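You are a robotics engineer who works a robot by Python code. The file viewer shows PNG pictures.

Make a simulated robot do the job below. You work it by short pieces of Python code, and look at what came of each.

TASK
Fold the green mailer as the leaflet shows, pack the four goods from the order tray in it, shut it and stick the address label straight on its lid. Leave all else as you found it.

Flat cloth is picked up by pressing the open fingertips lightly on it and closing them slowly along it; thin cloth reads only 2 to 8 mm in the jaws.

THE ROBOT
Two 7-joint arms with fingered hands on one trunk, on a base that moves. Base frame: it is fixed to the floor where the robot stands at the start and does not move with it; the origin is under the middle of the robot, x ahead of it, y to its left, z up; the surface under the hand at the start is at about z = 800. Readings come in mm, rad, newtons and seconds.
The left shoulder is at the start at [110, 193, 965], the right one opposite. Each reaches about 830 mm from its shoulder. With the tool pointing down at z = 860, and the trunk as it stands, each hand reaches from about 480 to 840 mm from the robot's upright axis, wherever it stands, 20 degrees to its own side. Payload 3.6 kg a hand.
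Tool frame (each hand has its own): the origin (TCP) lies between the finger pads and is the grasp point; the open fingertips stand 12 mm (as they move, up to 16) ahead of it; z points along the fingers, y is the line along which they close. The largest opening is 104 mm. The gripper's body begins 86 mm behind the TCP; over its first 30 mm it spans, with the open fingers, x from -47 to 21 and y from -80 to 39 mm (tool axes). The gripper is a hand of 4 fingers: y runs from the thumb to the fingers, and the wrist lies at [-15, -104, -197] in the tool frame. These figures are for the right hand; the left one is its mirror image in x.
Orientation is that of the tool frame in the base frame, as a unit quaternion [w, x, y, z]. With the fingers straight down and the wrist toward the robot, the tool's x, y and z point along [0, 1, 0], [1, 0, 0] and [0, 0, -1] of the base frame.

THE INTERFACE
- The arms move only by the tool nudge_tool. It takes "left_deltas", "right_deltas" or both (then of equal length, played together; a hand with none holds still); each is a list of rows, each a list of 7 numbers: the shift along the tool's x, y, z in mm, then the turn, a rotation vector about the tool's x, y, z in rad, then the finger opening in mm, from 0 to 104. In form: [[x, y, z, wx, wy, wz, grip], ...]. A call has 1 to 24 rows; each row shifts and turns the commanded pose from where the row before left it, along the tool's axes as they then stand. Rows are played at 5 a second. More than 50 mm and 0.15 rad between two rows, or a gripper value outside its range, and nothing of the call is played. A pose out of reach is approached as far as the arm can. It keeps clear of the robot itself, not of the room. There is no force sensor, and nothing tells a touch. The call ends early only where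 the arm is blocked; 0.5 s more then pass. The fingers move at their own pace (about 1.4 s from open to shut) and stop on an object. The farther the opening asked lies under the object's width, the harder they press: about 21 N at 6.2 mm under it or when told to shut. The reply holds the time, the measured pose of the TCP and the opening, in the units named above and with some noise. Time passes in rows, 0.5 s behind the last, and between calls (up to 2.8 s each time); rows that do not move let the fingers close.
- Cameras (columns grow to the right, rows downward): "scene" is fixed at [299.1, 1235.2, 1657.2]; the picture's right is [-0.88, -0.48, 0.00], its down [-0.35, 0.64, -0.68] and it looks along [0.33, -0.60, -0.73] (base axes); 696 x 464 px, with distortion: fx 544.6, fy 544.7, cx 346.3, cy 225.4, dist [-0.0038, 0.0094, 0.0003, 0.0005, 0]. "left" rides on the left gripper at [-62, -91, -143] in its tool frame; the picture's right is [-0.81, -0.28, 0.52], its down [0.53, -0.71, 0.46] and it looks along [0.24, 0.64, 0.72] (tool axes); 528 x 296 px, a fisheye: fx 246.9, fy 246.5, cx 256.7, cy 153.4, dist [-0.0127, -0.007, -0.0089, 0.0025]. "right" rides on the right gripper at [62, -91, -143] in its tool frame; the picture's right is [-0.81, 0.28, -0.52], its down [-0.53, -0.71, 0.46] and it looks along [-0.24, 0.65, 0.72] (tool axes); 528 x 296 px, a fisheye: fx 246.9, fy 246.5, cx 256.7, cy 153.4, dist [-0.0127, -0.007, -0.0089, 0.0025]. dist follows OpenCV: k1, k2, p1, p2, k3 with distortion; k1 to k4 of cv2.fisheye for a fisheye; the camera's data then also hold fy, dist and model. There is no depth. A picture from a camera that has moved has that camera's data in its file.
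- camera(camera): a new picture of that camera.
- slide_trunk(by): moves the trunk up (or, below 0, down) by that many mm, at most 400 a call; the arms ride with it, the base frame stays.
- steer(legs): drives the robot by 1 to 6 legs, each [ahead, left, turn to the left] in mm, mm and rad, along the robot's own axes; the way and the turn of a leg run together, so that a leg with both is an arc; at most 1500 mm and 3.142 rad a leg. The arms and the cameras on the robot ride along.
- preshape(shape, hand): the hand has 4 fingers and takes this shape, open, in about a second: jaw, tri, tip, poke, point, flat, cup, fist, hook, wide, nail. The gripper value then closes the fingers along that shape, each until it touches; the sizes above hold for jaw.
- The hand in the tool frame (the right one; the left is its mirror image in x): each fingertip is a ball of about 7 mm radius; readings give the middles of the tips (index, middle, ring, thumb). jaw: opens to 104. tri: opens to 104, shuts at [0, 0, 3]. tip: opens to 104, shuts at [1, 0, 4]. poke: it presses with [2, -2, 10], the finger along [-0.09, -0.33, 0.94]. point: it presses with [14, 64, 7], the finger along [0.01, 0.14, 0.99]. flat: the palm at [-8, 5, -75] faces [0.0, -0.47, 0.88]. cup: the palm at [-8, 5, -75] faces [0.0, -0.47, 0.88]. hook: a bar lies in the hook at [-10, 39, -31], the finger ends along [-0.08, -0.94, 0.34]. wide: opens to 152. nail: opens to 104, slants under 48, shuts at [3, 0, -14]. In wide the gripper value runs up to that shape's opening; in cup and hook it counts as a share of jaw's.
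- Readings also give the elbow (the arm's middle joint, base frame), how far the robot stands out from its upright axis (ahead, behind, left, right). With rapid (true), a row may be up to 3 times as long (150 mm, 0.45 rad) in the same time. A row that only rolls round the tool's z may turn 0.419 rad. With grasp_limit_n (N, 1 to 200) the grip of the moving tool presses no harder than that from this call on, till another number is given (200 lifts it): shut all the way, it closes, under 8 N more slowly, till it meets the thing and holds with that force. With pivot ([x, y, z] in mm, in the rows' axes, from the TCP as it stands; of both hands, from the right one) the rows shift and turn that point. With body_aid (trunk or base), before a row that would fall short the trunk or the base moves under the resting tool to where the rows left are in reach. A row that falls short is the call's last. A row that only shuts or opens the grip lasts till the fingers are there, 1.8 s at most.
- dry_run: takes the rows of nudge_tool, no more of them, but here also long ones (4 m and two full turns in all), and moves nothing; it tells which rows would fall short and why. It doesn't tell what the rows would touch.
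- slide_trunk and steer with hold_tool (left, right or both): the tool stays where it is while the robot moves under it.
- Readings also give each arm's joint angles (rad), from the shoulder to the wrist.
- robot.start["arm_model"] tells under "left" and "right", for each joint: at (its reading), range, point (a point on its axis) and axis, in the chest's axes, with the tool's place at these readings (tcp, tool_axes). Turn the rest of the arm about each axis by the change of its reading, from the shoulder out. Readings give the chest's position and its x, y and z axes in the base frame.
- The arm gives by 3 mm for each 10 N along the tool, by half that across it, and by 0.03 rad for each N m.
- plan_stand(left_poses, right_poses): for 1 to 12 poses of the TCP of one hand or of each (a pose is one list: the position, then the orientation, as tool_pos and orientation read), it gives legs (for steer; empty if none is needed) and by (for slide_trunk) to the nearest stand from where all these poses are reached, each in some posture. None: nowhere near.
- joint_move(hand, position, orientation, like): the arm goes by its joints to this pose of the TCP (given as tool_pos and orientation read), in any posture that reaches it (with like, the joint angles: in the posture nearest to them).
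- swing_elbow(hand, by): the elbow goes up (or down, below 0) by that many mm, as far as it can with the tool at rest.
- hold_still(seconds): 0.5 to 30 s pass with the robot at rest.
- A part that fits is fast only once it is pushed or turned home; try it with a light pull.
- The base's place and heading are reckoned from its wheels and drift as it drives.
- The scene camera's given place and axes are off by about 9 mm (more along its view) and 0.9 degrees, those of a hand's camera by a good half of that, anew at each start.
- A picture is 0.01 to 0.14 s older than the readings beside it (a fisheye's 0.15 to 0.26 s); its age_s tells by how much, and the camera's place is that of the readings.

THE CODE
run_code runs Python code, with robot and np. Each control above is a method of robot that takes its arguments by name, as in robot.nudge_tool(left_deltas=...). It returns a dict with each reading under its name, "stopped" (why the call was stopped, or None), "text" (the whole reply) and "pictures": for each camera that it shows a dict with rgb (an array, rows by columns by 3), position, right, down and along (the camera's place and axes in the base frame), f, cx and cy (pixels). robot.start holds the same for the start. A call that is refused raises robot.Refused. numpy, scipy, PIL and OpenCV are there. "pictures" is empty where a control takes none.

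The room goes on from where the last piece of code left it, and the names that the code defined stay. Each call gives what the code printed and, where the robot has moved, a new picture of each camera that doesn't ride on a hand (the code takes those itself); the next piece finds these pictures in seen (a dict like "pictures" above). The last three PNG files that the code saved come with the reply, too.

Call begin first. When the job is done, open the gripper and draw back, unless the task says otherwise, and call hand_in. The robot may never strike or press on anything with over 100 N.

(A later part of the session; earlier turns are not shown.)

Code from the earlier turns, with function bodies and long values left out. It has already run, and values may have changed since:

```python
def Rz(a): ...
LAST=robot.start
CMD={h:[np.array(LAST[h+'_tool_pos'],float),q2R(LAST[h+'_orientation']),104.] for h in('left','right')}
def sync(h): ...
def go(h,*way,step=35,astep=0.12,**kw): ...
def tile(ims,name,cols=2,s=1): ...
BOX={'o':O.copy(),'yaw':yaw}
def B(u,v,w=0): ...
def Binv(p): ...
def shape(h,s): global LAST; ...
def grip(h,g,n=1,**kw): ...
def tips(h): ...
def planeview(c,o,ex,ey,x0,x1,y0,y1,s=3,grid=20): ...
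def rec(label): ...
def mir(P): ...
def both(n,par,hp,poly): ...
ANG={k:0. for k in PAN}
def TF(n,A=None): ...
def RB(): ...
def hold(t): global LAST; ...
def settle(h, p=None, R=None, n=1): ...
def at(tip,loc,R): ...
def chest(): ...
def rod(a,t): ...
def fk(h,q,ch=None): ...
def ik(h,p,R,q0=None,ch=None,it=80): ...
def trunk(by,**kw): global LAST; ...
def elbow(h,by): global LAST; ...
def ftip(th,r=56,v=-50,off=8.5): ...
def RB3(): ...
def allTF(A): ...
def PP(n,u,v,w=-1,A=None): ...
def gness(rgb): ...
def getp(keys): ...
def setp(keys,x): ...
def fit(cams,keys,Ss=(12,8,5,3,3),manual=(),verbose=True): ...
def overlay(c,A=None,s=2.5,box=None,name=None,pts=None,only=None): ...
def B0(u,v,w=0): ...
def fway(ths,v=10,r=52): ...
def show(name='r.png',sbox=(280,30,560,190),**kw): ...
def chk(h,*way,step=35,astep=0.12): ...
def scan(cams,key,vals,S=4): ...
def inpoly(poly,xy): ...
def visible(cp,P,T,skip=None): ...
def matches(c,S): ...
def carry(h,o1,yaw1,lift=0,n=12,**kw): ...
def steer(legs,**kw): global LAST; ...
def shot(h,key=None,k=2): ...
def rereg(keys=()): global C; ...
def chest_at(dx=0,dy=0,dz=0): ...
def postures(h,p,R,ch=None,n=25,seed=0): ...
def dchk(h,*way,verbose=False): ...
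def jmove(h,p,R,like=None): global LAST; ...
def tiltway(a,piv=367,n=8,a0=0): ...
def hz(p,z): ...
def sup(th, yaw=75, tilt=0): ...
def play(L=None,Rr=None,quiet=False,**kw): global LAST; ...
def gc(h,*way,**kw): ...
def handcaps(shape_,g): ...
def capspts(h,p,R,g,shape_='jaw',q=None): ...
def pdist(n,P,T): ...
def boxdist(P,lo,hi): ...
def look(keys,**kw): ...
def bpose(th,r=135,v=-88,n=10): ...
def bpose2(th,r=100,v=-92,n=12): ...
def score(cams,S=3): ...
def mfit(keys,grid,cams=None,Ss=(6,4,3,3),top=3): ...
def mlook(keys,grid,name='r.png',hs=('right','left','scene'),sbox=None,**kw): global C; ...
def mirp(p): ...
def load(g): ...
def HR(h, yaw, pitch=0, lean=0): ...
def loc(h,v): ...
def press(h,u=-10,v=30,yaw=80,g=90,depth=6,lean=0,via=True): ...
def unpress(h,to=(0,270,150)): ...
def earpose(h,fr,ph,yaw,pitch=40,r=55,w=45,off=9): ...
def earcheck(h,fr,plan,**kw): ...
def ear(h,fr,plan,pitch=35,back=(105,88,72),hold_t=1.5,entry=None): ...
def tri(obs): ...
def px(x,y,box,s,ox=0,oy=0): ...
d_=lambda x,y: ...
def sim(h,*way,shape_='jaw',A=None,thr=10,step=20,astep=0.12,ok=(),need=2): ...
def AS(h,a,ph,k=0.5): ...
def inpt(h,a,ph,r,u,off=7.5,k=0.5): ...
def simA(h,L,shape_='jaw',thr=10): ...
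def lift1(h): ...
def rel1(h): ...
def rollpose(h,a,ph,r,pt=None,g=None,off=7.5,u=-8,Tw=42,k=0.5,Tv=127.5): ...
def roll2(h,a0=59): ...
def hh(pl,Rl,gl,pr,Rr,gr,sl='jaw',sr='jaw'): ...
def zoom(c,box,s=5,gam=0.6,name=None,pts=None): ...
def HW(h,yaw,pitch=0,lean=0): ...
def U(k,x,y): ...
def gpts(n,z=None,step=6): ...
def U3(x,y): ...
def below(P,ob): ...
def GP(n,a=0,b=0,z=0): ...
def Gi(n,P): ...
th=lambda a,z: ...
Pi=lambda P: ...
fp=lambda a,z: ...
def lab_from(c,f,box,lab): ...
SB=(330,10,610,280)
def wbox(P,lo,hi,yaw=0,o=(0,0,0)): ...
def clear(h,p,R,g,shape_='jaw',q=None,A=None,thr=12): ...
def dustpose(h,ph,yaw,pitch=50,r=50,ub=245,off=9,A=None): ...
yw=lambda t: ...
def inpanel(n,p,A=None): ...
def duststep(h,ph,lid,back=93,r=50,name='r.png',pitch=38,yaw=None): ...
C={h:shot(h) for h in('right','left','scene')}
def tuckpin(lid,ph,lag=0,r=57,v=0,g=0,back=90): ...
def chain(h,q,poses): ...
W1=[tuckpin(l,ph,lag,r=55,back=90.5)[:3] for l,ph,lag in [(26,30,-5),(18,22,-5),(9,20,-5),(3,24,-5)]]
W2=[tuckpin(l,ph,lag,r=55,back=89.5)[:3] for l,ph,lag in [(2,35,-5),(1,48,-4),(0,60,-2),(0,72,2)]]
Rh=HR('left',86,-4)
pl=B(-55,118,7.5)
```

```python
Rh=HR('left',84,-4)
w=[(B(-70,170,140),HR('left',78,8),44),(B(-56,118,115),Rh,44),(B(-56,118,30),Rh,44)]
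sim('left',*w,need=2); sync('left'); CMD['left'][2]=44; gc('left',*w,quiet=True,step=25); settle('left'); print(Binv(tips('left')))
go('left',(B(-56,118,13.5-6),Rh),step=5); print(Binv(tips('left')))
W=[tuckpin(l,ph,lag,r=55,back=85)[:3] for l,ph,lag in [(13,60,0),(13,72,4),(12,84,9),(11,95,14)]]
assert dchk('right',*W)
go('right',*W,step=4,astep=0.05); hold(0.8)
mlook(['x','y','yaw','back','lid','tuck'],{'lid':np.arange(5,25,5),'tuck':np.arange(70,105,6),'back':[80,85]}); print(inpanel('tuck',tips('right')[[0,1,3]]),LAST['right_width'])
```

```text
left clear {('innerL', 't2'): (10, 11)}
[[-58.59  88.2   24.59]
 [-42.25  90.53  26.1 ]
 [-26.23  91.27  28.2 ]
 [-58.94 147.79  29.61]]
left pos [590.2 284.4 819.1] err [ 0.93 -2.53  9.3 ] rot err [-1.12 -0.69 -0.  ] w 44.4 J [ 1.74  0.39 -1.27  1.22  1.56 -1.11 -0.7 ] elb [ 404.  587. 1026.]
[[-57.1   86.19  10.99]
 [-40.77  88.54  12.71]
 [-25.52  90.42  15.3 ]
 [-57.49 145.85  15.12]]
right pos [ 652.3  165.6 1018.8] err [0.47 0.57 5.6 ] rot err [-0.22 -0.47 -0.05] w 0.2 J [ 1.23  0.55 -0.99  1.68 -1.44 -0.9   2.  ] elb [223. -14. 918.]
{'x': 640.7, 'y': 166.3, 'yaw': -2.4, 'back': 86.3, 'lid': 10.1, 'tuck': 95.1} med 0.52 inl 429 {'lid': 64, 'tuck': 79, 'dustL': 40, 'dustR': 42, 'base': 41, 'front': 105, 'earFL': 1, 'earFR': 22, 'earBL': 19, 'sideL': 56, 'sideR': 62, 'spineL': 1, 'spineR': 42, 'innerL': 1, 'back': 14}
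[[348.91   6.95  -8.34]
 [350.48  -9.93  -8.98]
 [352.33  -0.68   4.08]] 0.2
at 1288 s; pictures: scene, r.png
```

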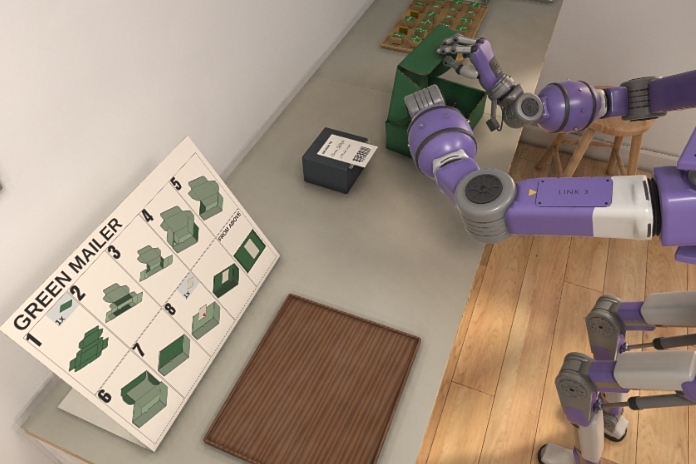

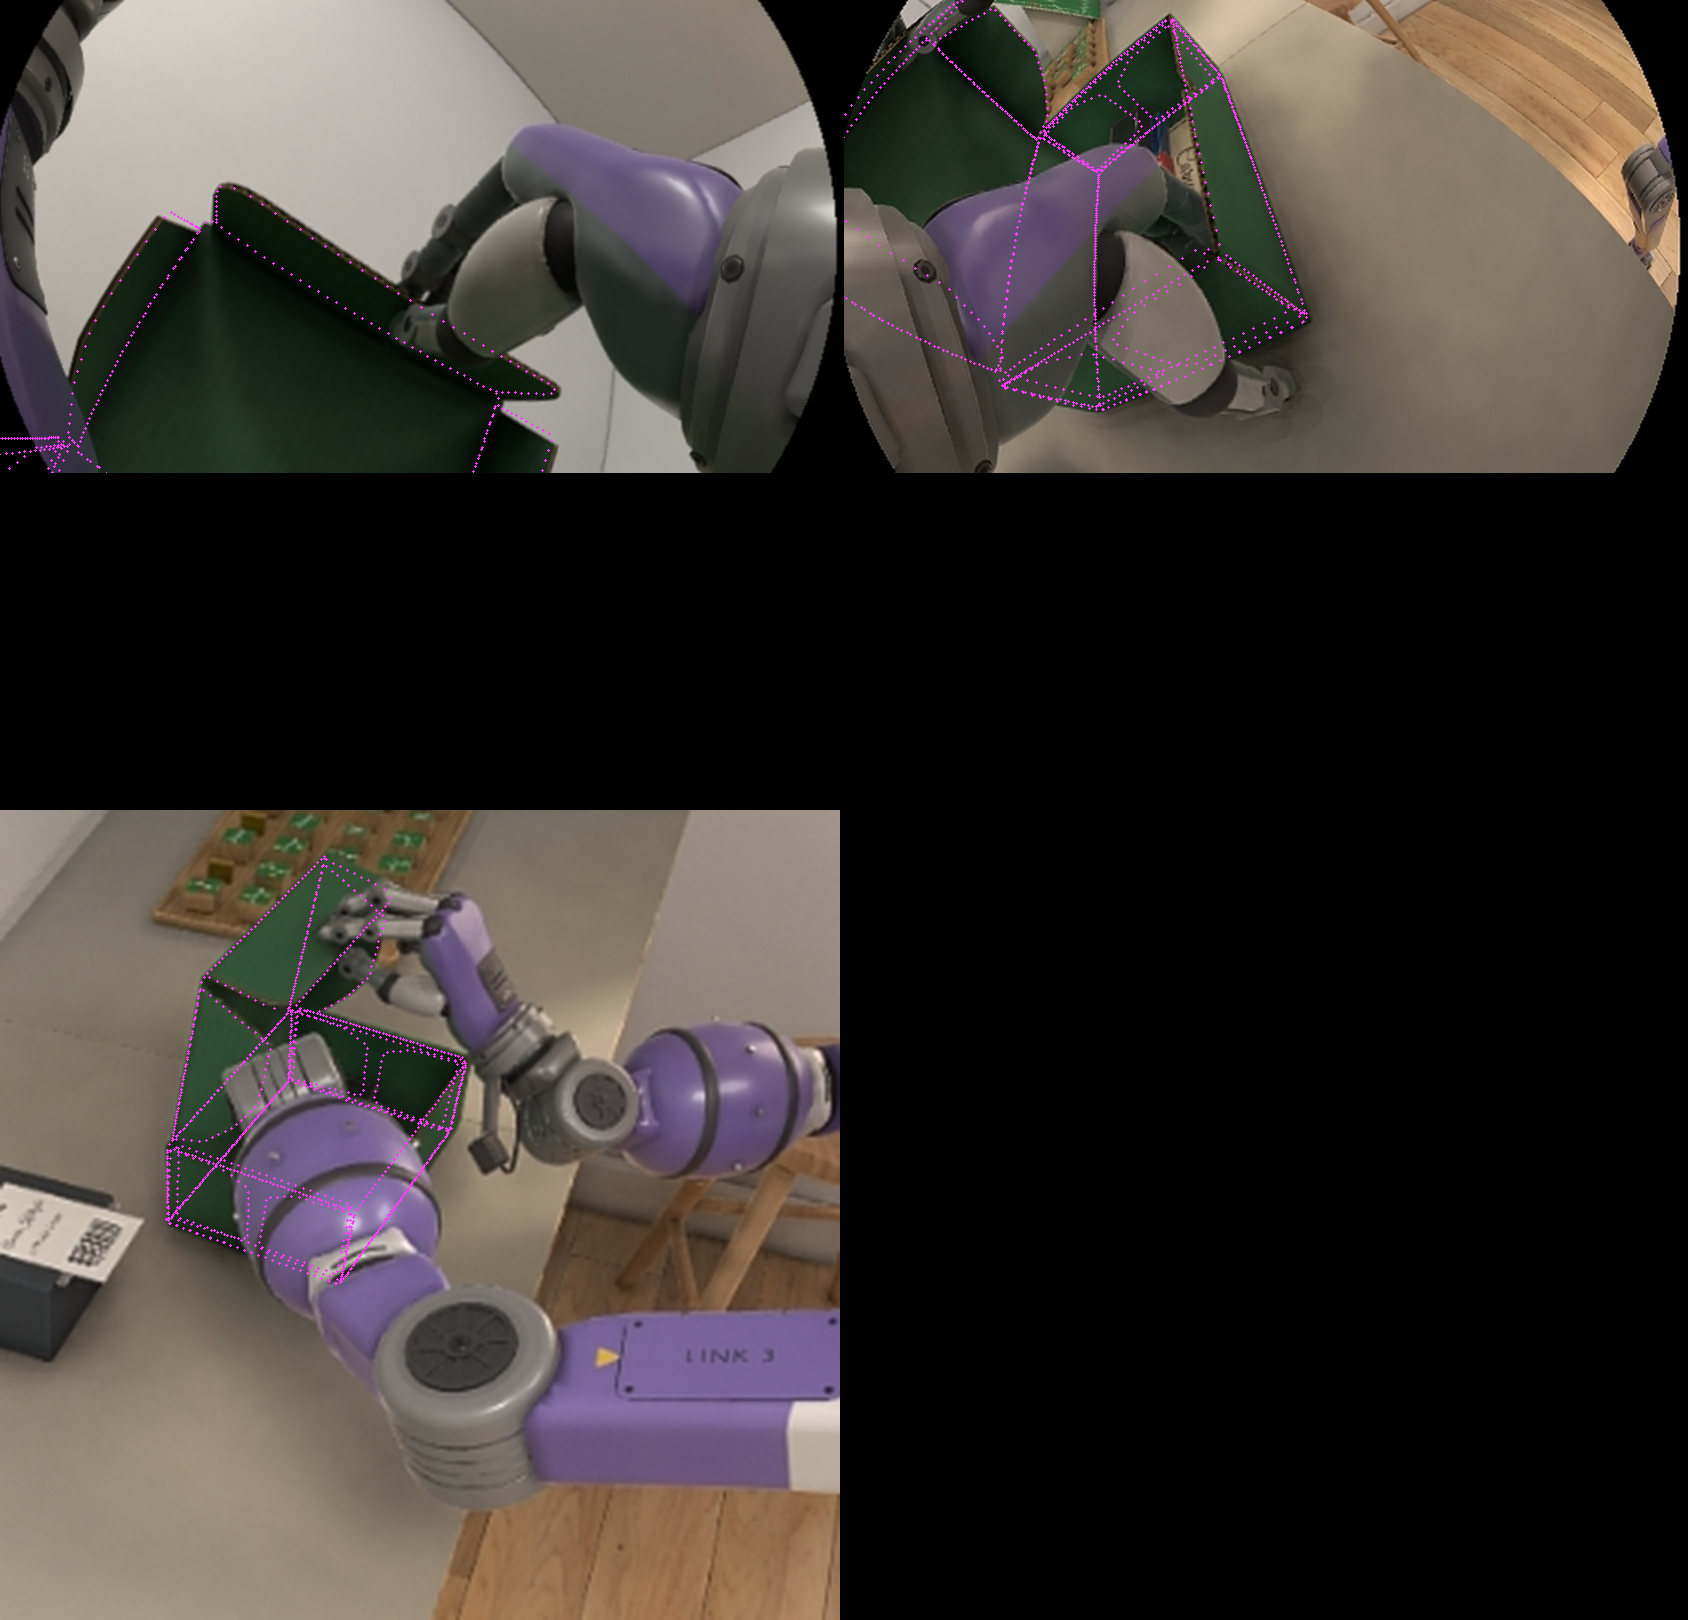

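```python
hold(1.0)
W=[tuckpin(l,ph,lag,r=54,back=86)[:3] for l,ph,lag in [(10,88,10),(9,78,6),(8,69,3)]]
go('right',*W,step=4,astep=0.05,quiet=True)
grip('right',40,grasp_limit_n=200); hold(0.7)
p,R,_=CMD['right']; go('right',(p-R[:,2]*60,None),step=15,quiet=True)
go('left',(CMD['left'][0]+[0,0,26],None),step=7,quiet=True); sync('left'); CMD['left'][2]=44
go('left',(B(-56,118,112),None),quiet=True)
ANG['tuck']=67
wl=[(B(-70,180,140),HR('left',78,10),44),(B(-75,235,130),HR('left',66,35),20)]; sim('left',*wl); gc('left',*wl)
wr=[(B(-70,-10,290),HR('right',0,30),60)]; sim('right',*wr); gc('right',*wr); shape('right','jaw'); hold(0.8)
mlook(['x','y','yaw','back','lid','tuck','dustL','dustR','front'],{'lid':np.arange(0,16,4),'tuck':np.arange(55,85,6)})
```

```text
left clear {}
left pos [574.5 403.6 931.2] err [-0.97 -0.59 -1.1 ] rot err [ 0.09 -0.19 -0.04] w 18.3 J [ 1.31  1.02 -0.81  1.8   2.   -0.62 -0.84] elb [ 284.  769. 1010.]
right clear {}
right pos [ 572.5  160.3 1093.4] err [2.2  1.11 1.1 ] rot err [0.04 0.08 0.04] w 58.6 J [ 1.77  0.71 -0.85  2.14  0.55 -1.52  0.94] elb [ 269.  -64. 1059.]
{'x': 639.6, 'y': 166.3, 'yaw': -1.9, 'back': 83.8, 'lid': 12.2, 'tuck': 63.9, 'dustL': 91.0, 'dustR': 94.7, 'front': 88.2} med 0.58 inl 639 {'base': 116, 'front': 142, 'lid': 91, 'tuck': 156, 'earFL': 14, 'earBL': 18, 'dustL': 47, 'sideL': 83, 'sideR': 70, 'spineL': 23, 'spineR': 45, 'innerL': 1, 'back': 20, 'earFR': 22, 'dustR': 52, 'innerR': 11}
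at 1303 s; pictures: scene, r.png
```

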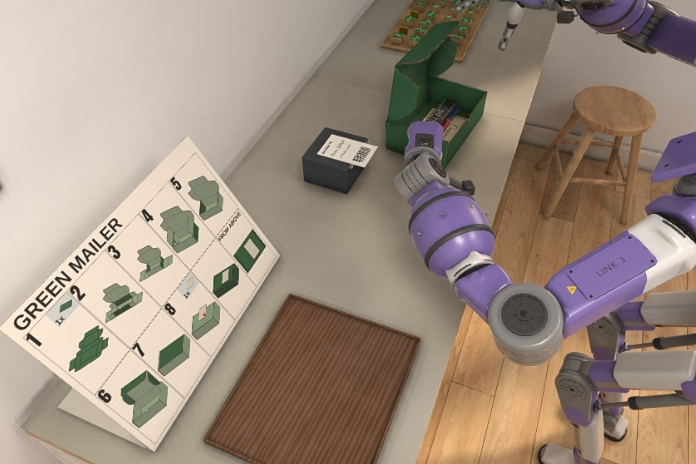

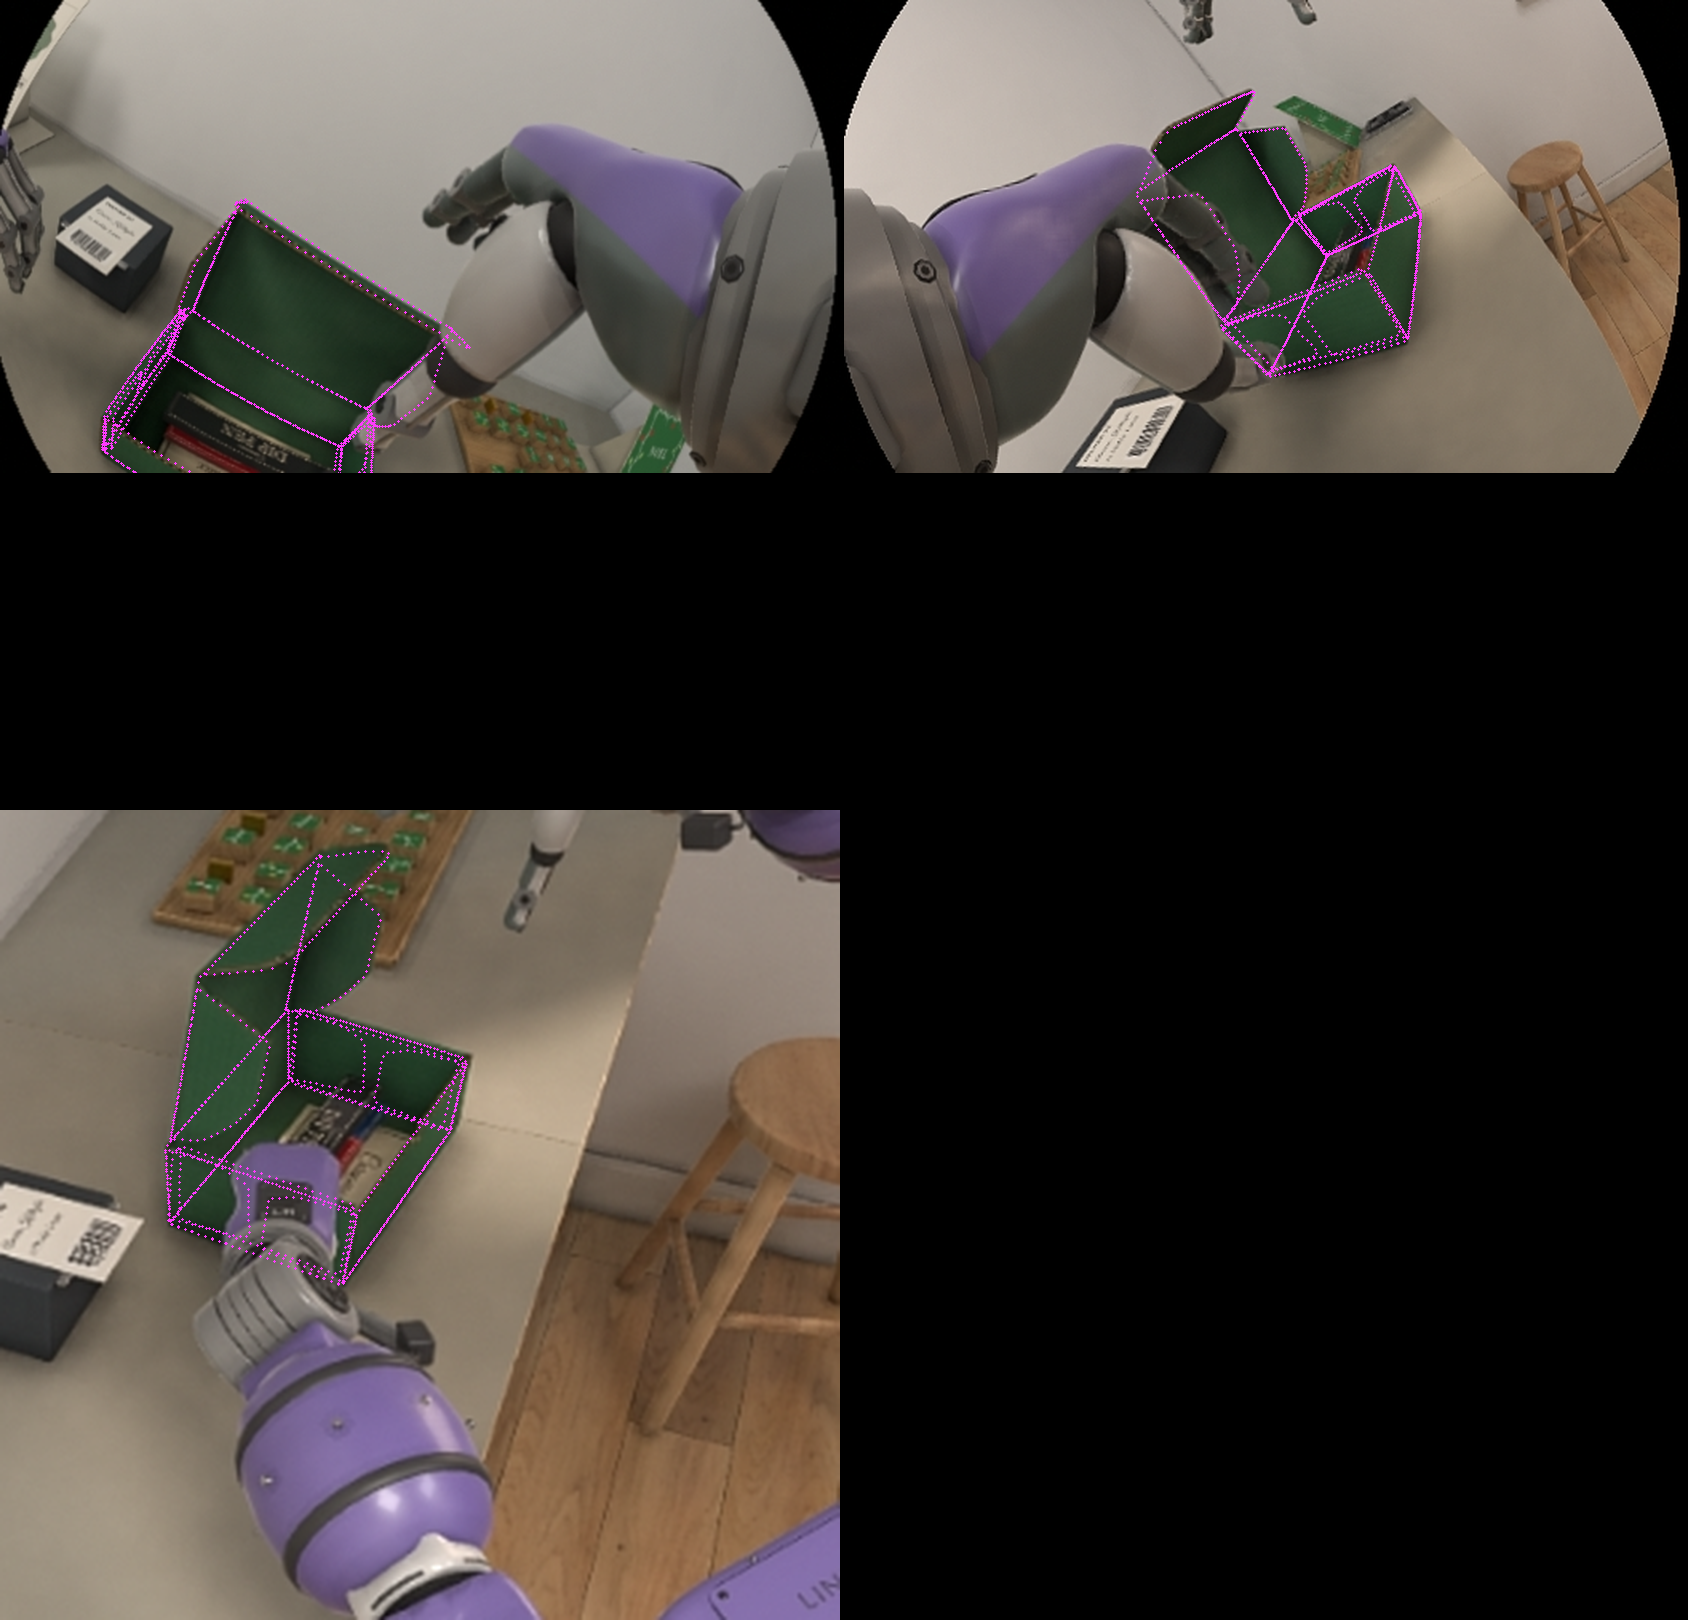

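```python
def lidpush(lam_,d,pitch=0,g=104,v=8,back=88,off=8.5):
    A=dict(ANG); A.update(back=back,lid=lam_+90-back); R=HR('right',0,pitch)
    return at(PP('lid',300.5-d,v,-1-off,A),(0,7+g/2,4),R),R,g,A
def lamb(lam_,ph,r=42,d=44,v=8,under=0,back=90):
    A=dict(ANG); A.update(back=back,lid=lam_+90-back,tuck=ph)
    Pf=PP('lid',300.5-d,v,-9.5,A); Pt=PP('tuck',300.5+r,v,-9.5,A); dd=Binv(Pf)-Binv(Pt)
    R=HR('right',0,np.degrees(np.arctan2(dd[2],dd[0])))
    return (Pf+Pt)/2-3*R[:,2],R,float(np.linalg.norm(dd)-15-under),A
L=[lidpush(6,20,back=84,off=24),lidpush(6,22,back=84,off=12),lidpush(20,28,back=86),lidpush(35,35),lidpush(52,44,back=90),lamb(52,66),lamb(52,85),lamb(54,104),lamb(64,104),lamb(70,103)]
L[0]=L[0][:3]+(ANG,)
simA('right',L)
w0=[(L[0][0]+[0,0,75],L[0][1],104),L[0][:3]]
sim('right',*w0); print(dchk('right',*w0,*[l[:3] for l in L[1:]]))
gc('right',w0[0],quiet=True); settle('right'); go('right',w0[1],step=15,quiet=True)
go('right',*[l[:3] for l in L[1:4]],step=7); hold(0.8)
mlook(['x','y','yaw','back','lid','tuck','dustL','dustR'],{'lid':np.arange(24,48,4),'back':[85,90]}); print(inpanel('lid',tips('right')[:3]))
```

```text
0 [ 36.   8. 208.] g 104 ik 0.0 {('tuck', 'th'): 6}
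1 [ 24.   8. 205.] g 104 ik 0.0 {('lid', 'f1'): 0, ('lid', 'f0'): 0, ('tuck', 'f1'): 0, ('tuck', 'f0'): 0, ('lid', 'f2'): 1, ('tuck', 'f2'): 1, ('lid', 't1'): 2, ('lid', 't0'): 2, ('lid', 't2'): 2, ('tuck', 't2'): 2, ('tuck', 't1'): 3, ('tuck', 't0'): 3}
2 [-11.   8. 194.] g 104 ik 0.0 {('lid', 't1'): 0, ('lid', 't0'): 0, ('lid', 't2'): 1, ('lid', 'f1'): 1, ('lid', 'f0'): 1, ('lid', 'f2'): 2, ('tuck', 'f1'): 3, ('tuck', 'f0'): 3, ('tuck', 'f2'): 4, ('tuck', 't2'): 6, ('tuck', 't1'): 7, ('tuck', 't0'): 7}
3 [-39.   8. 175.] g 104 ik 0.0 {('lid', 't1'): 0, ('lid', 't0'): 0, ('lid', 't2'): 2, ('lid', 'f1'): 6, ('lid', 'f0'): 6, ('lid', 'f2'): 7}
4 [-61.   8. 148.] g 104 ik 0.0 {('lid', 't1'): 0, ('lid', 't0'): 0, ('lid', 't2'): 3, ('lid', 'f1'): 10, ('lid', 'f0'): 10}
5 [-42.   8. 151.] g 66 ik 0.0 {('lid', 't0'): -1, ('lid', 't1'): -1, ('tuck', 'tt'): -1, ('lid', 't2'): 2}
6 [-39.   8. 145.] g 60 ik 0.1 {('lid', 't0'): -1, ('lid', 't1'): -1, ('tuck', 'tt'): -1, ('lid', 't2'): 1}
7 [-37.   8. 136.] g 51 ik 0.1 {('lid', 't0'): -1, ('lid', 't1'): -1, ('tuck', 'tt'): -1, ('lid', 't2'): 1}
8 [-46.   8. 115.] g 51 ik 0.2 {('lid', 't0'): -1, ('lid', 't1'): -1, ('tuck', 'tt'): -1, ('lid', 't2'): 1}
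9 [-51.   8. 102.] g 52 ik 0.0 {('lid', 't0'): -1, ('lid', 't1'): -1, ('tuck', 'tt'): -1, ('lid', 't2'): 1, ('front', 'tt'): 3}
right clear {('tuck', 'th'): (6, 9)}
True
right pos [602.9 177.  975.3] err [ 1.73  1.4  -2.44] rot err [-0.01 -0.32  0.32] w 97.6 J [ 1.78  0.51 -0.94  1.68  0.81 -1.59  0.77] elb [ 305.  -15. 1048.]
{'x': 639.4, 'y': 167.3, 'yaw': -2.4, 'back': 91.9, 'lid': 29.6, 'tuck': 64.2, 'dustL': 94.7, 'dustR': 96.6} med 0.59 inl 617 {'base': 143, 'front': 190, 'lid': 89, 'tuck': 132, 'earFL': 12, 'dustL': 25, 'sideL': 73, 'sideR': 61, 'spineL': 15, 'spineR': 34, 'innerL': 4, 'back': 40, 'earFR': 22, 'earBL': 21, 'dustR': 37, 'innerR': 3}
[[261.    13.6   -7.39]
 [259.59  -2.28  -8.59]
 [261.39 -18.08  -9.52]]
at 1311 s; pictures: scene, r.png
```

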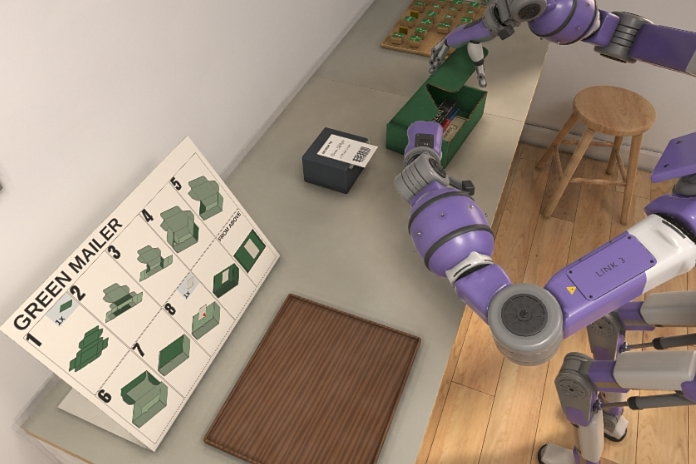

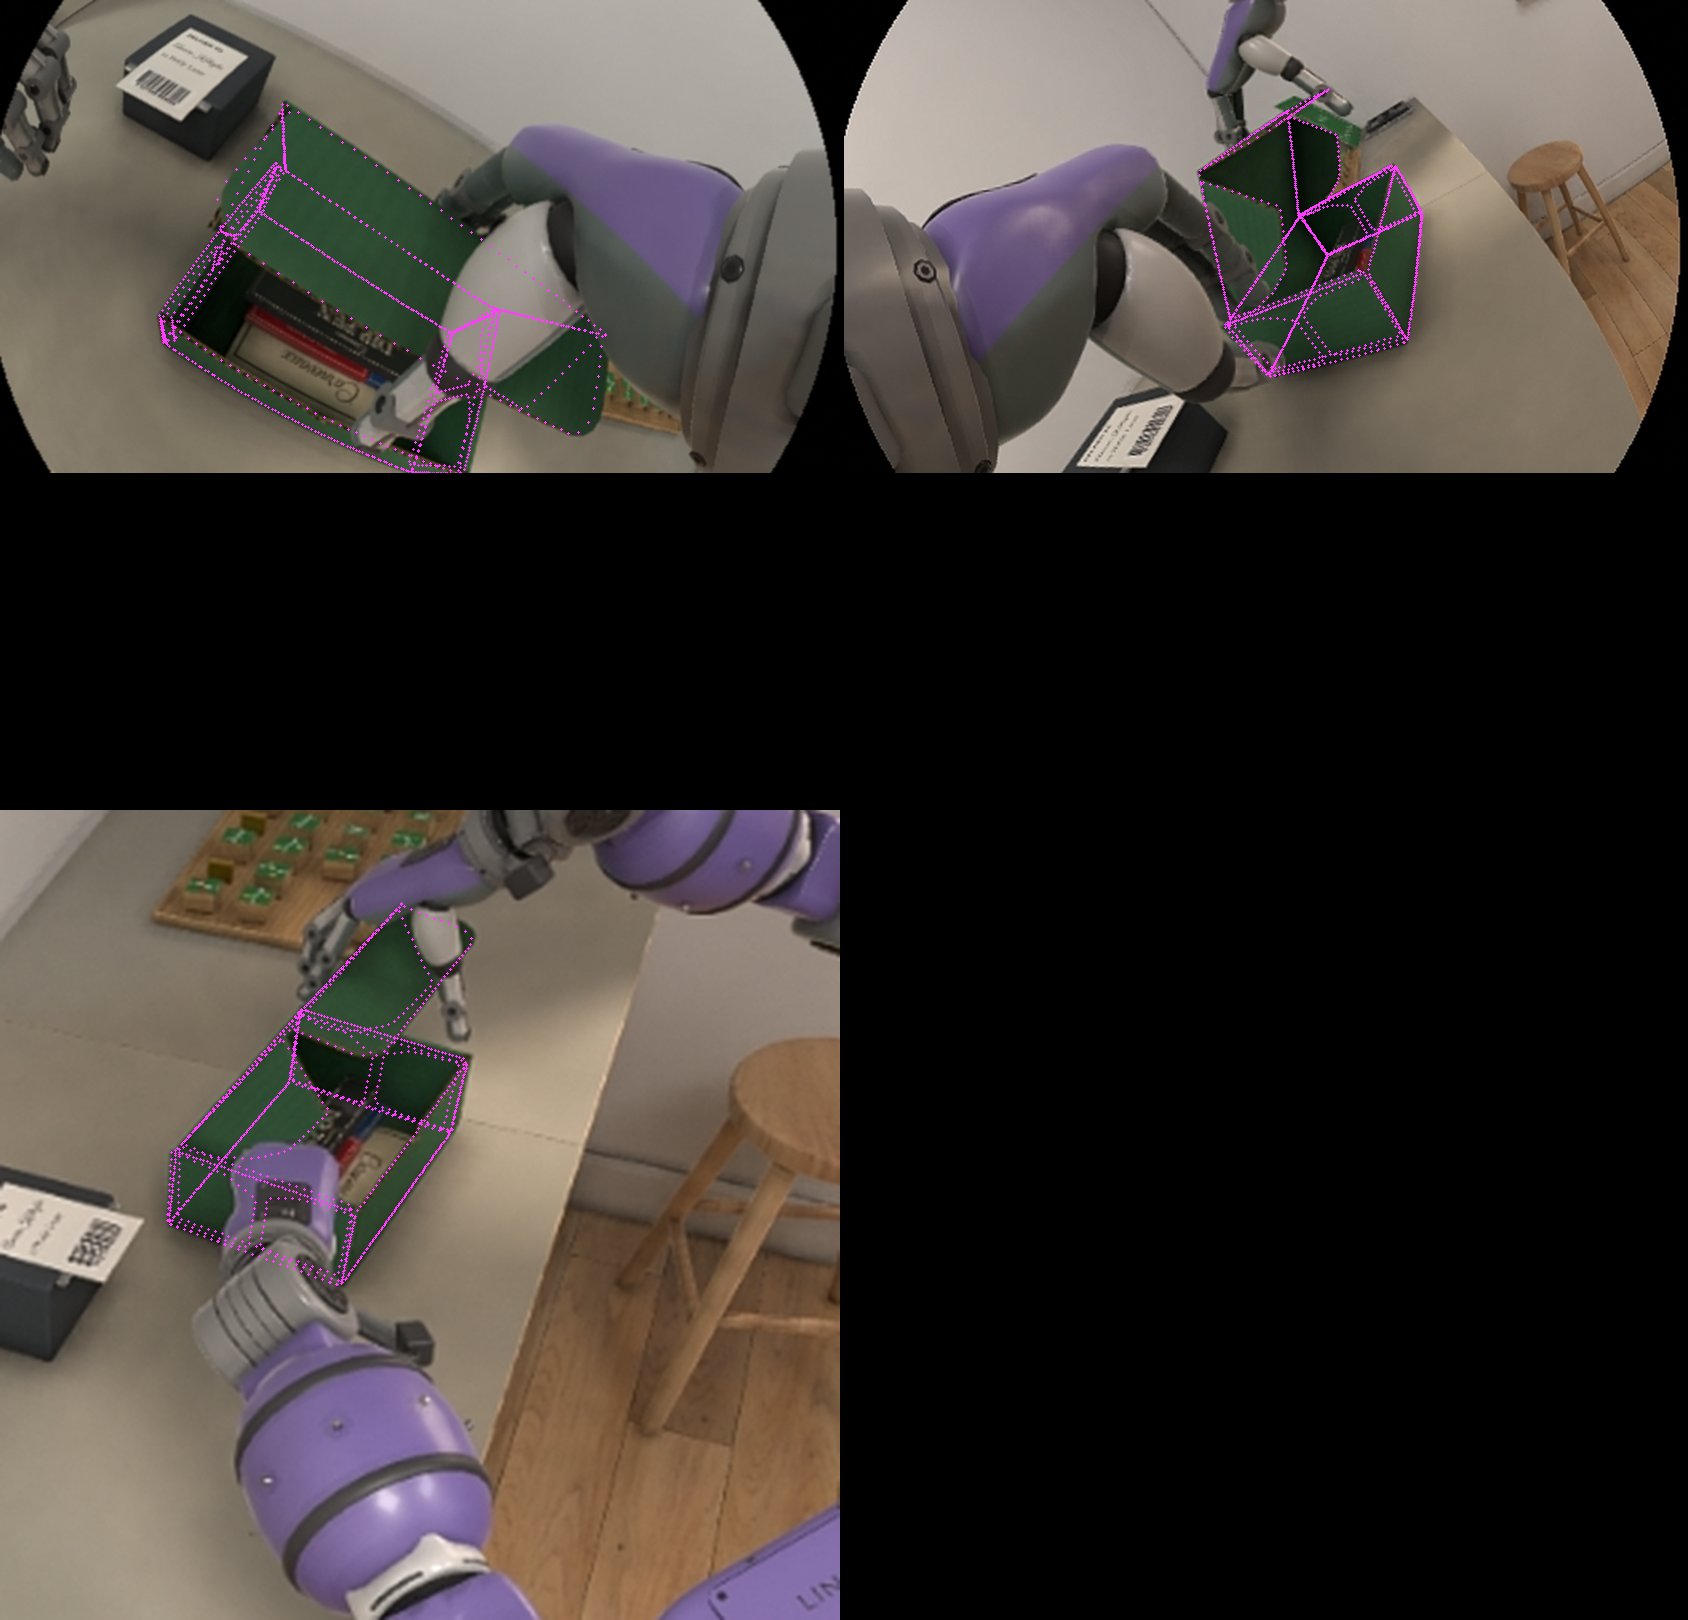

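```python
print(LAST['right_fingertips'])
go('right',*[lidpush(a,d,back=92)[:3] for a,d in ((42,38),(52,42))],step=6); hold(0.8)
mlook(['x','y','yaw','back','lid','tuck'],{'lid':np.arange(40,60,4)}); print(inpanel('lid',tips('right')[:3]),LAST['right_fingertips'])
tile([zoom(C['left'],(200,50,400,250),4.5,0.6),zoom(C['scene'],(370,30,520,180),6,0.7)],'z.png',2)
```

```text
[[5.3, 58.7, 3.2], [-10.6, 60.3, 3.8], [-26.4, 60.0, 1.8], [0.5, -60.0, 2.6]]
right pos [576.4 178.3 951.3] err [ 1.46  0.36 -0.45] rot err [-0.09 -0.57  0.25] w 101.6 J [ 1.71  0.57 -0.96  1.81  0.78 -1.59  0.85] elb [ 292.  -28. 1033.]
{'x': 631.6, 'y': 167.8, 'yaw': -1.4, 'back': 92.0, 'lid': 48.8, 'tuck': 63.9} med 0.67 inl 577 {'base': 142, 'front': 181, 'back': 58, 'lid': 146, 'tuck': 87, 'earFL': 12, 'earFR': 33, 'dustL': 21, 'dustR': 25, 'sideL': 69, 'sideR': 41, 'spineL': 9, 'innerL': 4, 'earBL': 21, 'spineR': 7, 'innerR': 2}
[[256.1   14.5   -8.31]
 [251.73  -2.87 -13.38]
 [252.2  -17.99 -15.87]] [[6.0, 51.8, 5.1], [-11.3, 58.6, 4.0], [-26.4, 60.0, 1.8], [0.5, -60.0, 2.6]]
at 1314 s; pictures: scene, r.png, z.png
```

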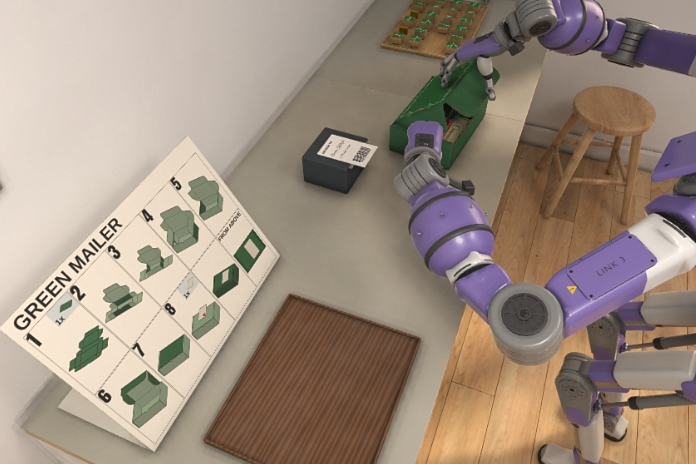

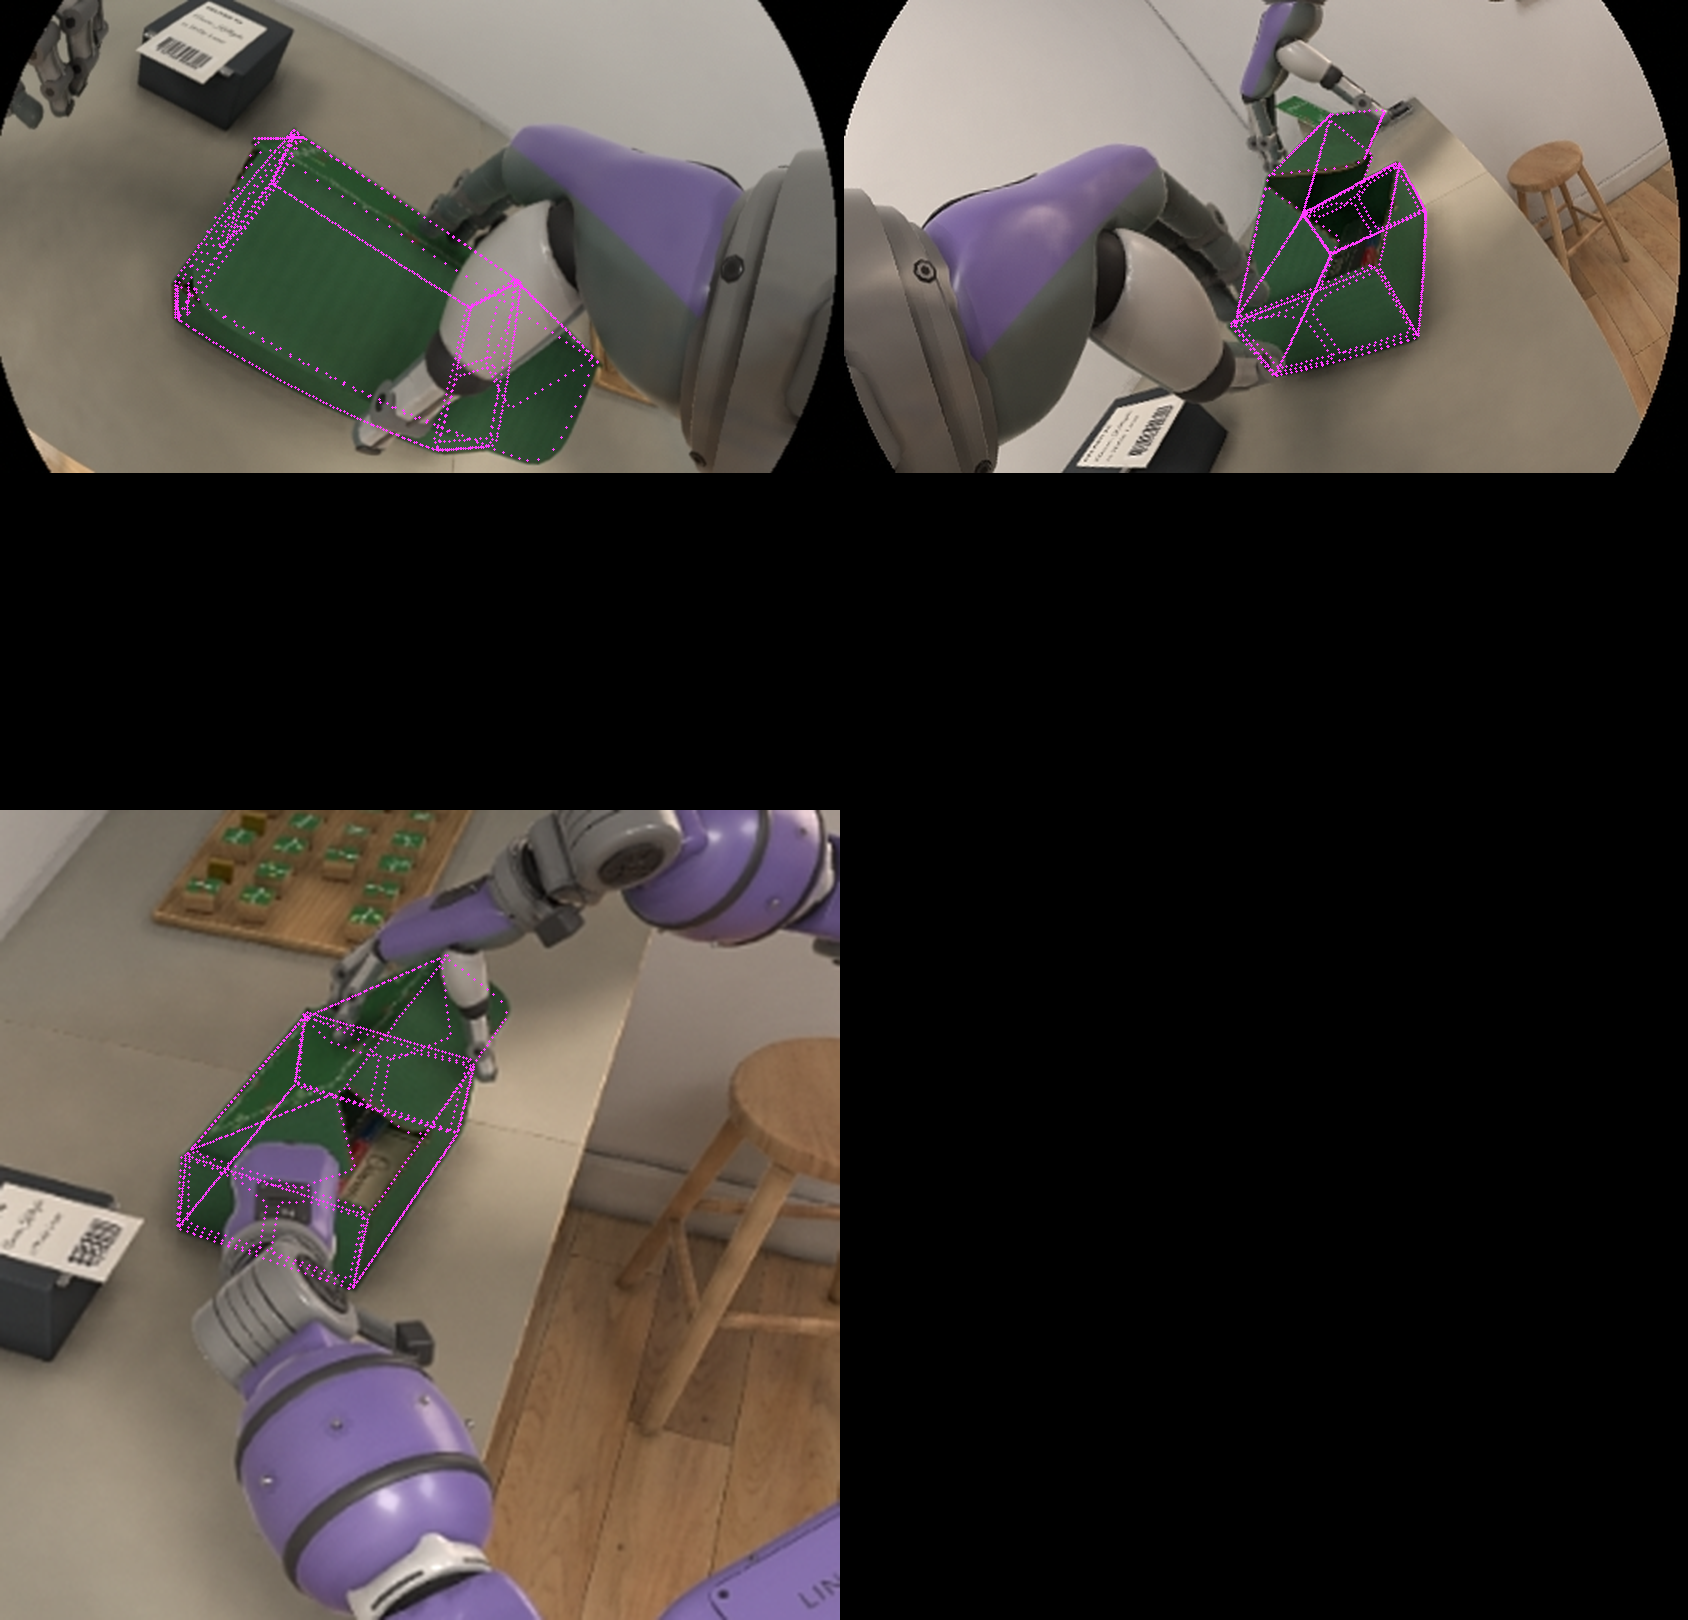

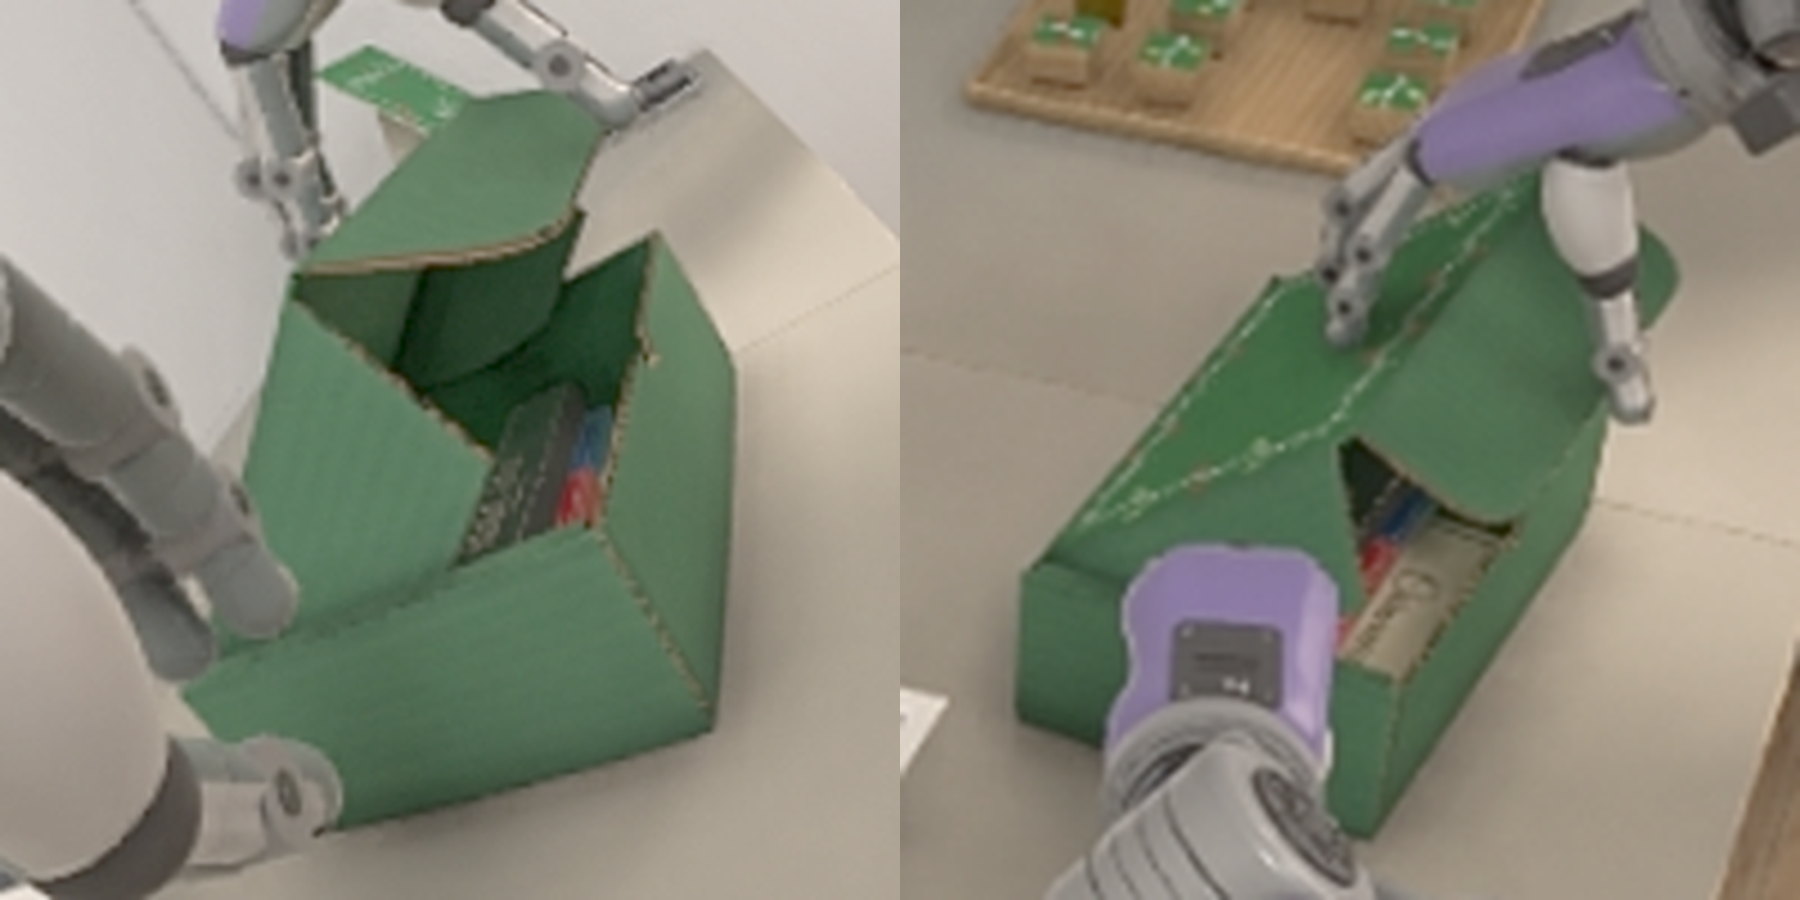

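```python
pl,Rl,gl,_=lamb(51,66,r=44,d=45,back=92); print(Binv(pl),gl)
pit=np.degrees(np.arctan2((RB().T@Rl)[0,2],-(RB().T@Rl)[2,2])); print(pit)
W=[lidpush(51,45,pitch=pit*t,g=104+(gl-104)*t,back=92)[:3] for t in np.linspace(1/6,1,6)]
go('right',*W,step=20,quiet=True); hold(0.6); print(LAST['right_fingertips'],LAST['right_width'])
W=[lamb(l,ph,r=44,d=45,back=91,under=u)[:3] for l,ph,u in ((51,76,2),(51,86,3),(51,96,4))]; print([round(w[2],1) for w in W])
go('right',*[w+(2,) for w in W],step=20); hold(0.8)
mlook(['x','y','yaw','back','lid','tuck'],{'lid':np.arange(40,60,4),'tuck':np.arange(65,105,6)}); print(inpanel('lid',tips('right')[:3]),inpanel('tuck',tips('right')[3]),LAST['right_fingertips'])
```

```text
[-43.55   8.   152.59] 68.90231188155052
-6.371929408415632
[[6.1, 42.8, 3.2], [-10.4, 49.2, 4.8], [-28.1, 44.1, 1.2], [-0.2, -47.2, 4.3]] 84.3
[63.6, 58.7, 53.2]
right pos [595.3 177.7 945.6] err [0.53 0.96 0.62] rot err [ 0.09 -0.19  0.15] w 62.1 J [ 1.65  0.59 -0.97  1.85  0.65 -1.47  0.85] elb [ 281.  -33. 1017.]
{'x': 628.1, 'y': 168.2, 'yaw': -0.8, 'back': 92.4, 'lid': 46.9, 'tuck': 96.4} med 0.64 inl 579 {'base': 135, 'front': 188, 'back': 55, 'lid': 156, 'tuck': 89, 'earFL': 10, 'dustL': 30, 'dustR': 21, 'sideL': 72, 'spineL': 11, 'innerL': 4, 'earFR': 22, 'earBL': 22, 'sideR': 33, 'spineR': 10, 'innerR': 4}
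[[252.54  15.59  -7.76]
 [249.52  -2.35 -11.42]
 [256.07 -18.9   -8.54]] [347.44   9.53  -5.89] [[6.9, 33.1, 4.4], [-11.0, 38.0, 4.3], [-27.6, 31.7, 1.2], [0.2, -38.8, 3.4]]
at 1319 s; pictures: scene, r.png
```

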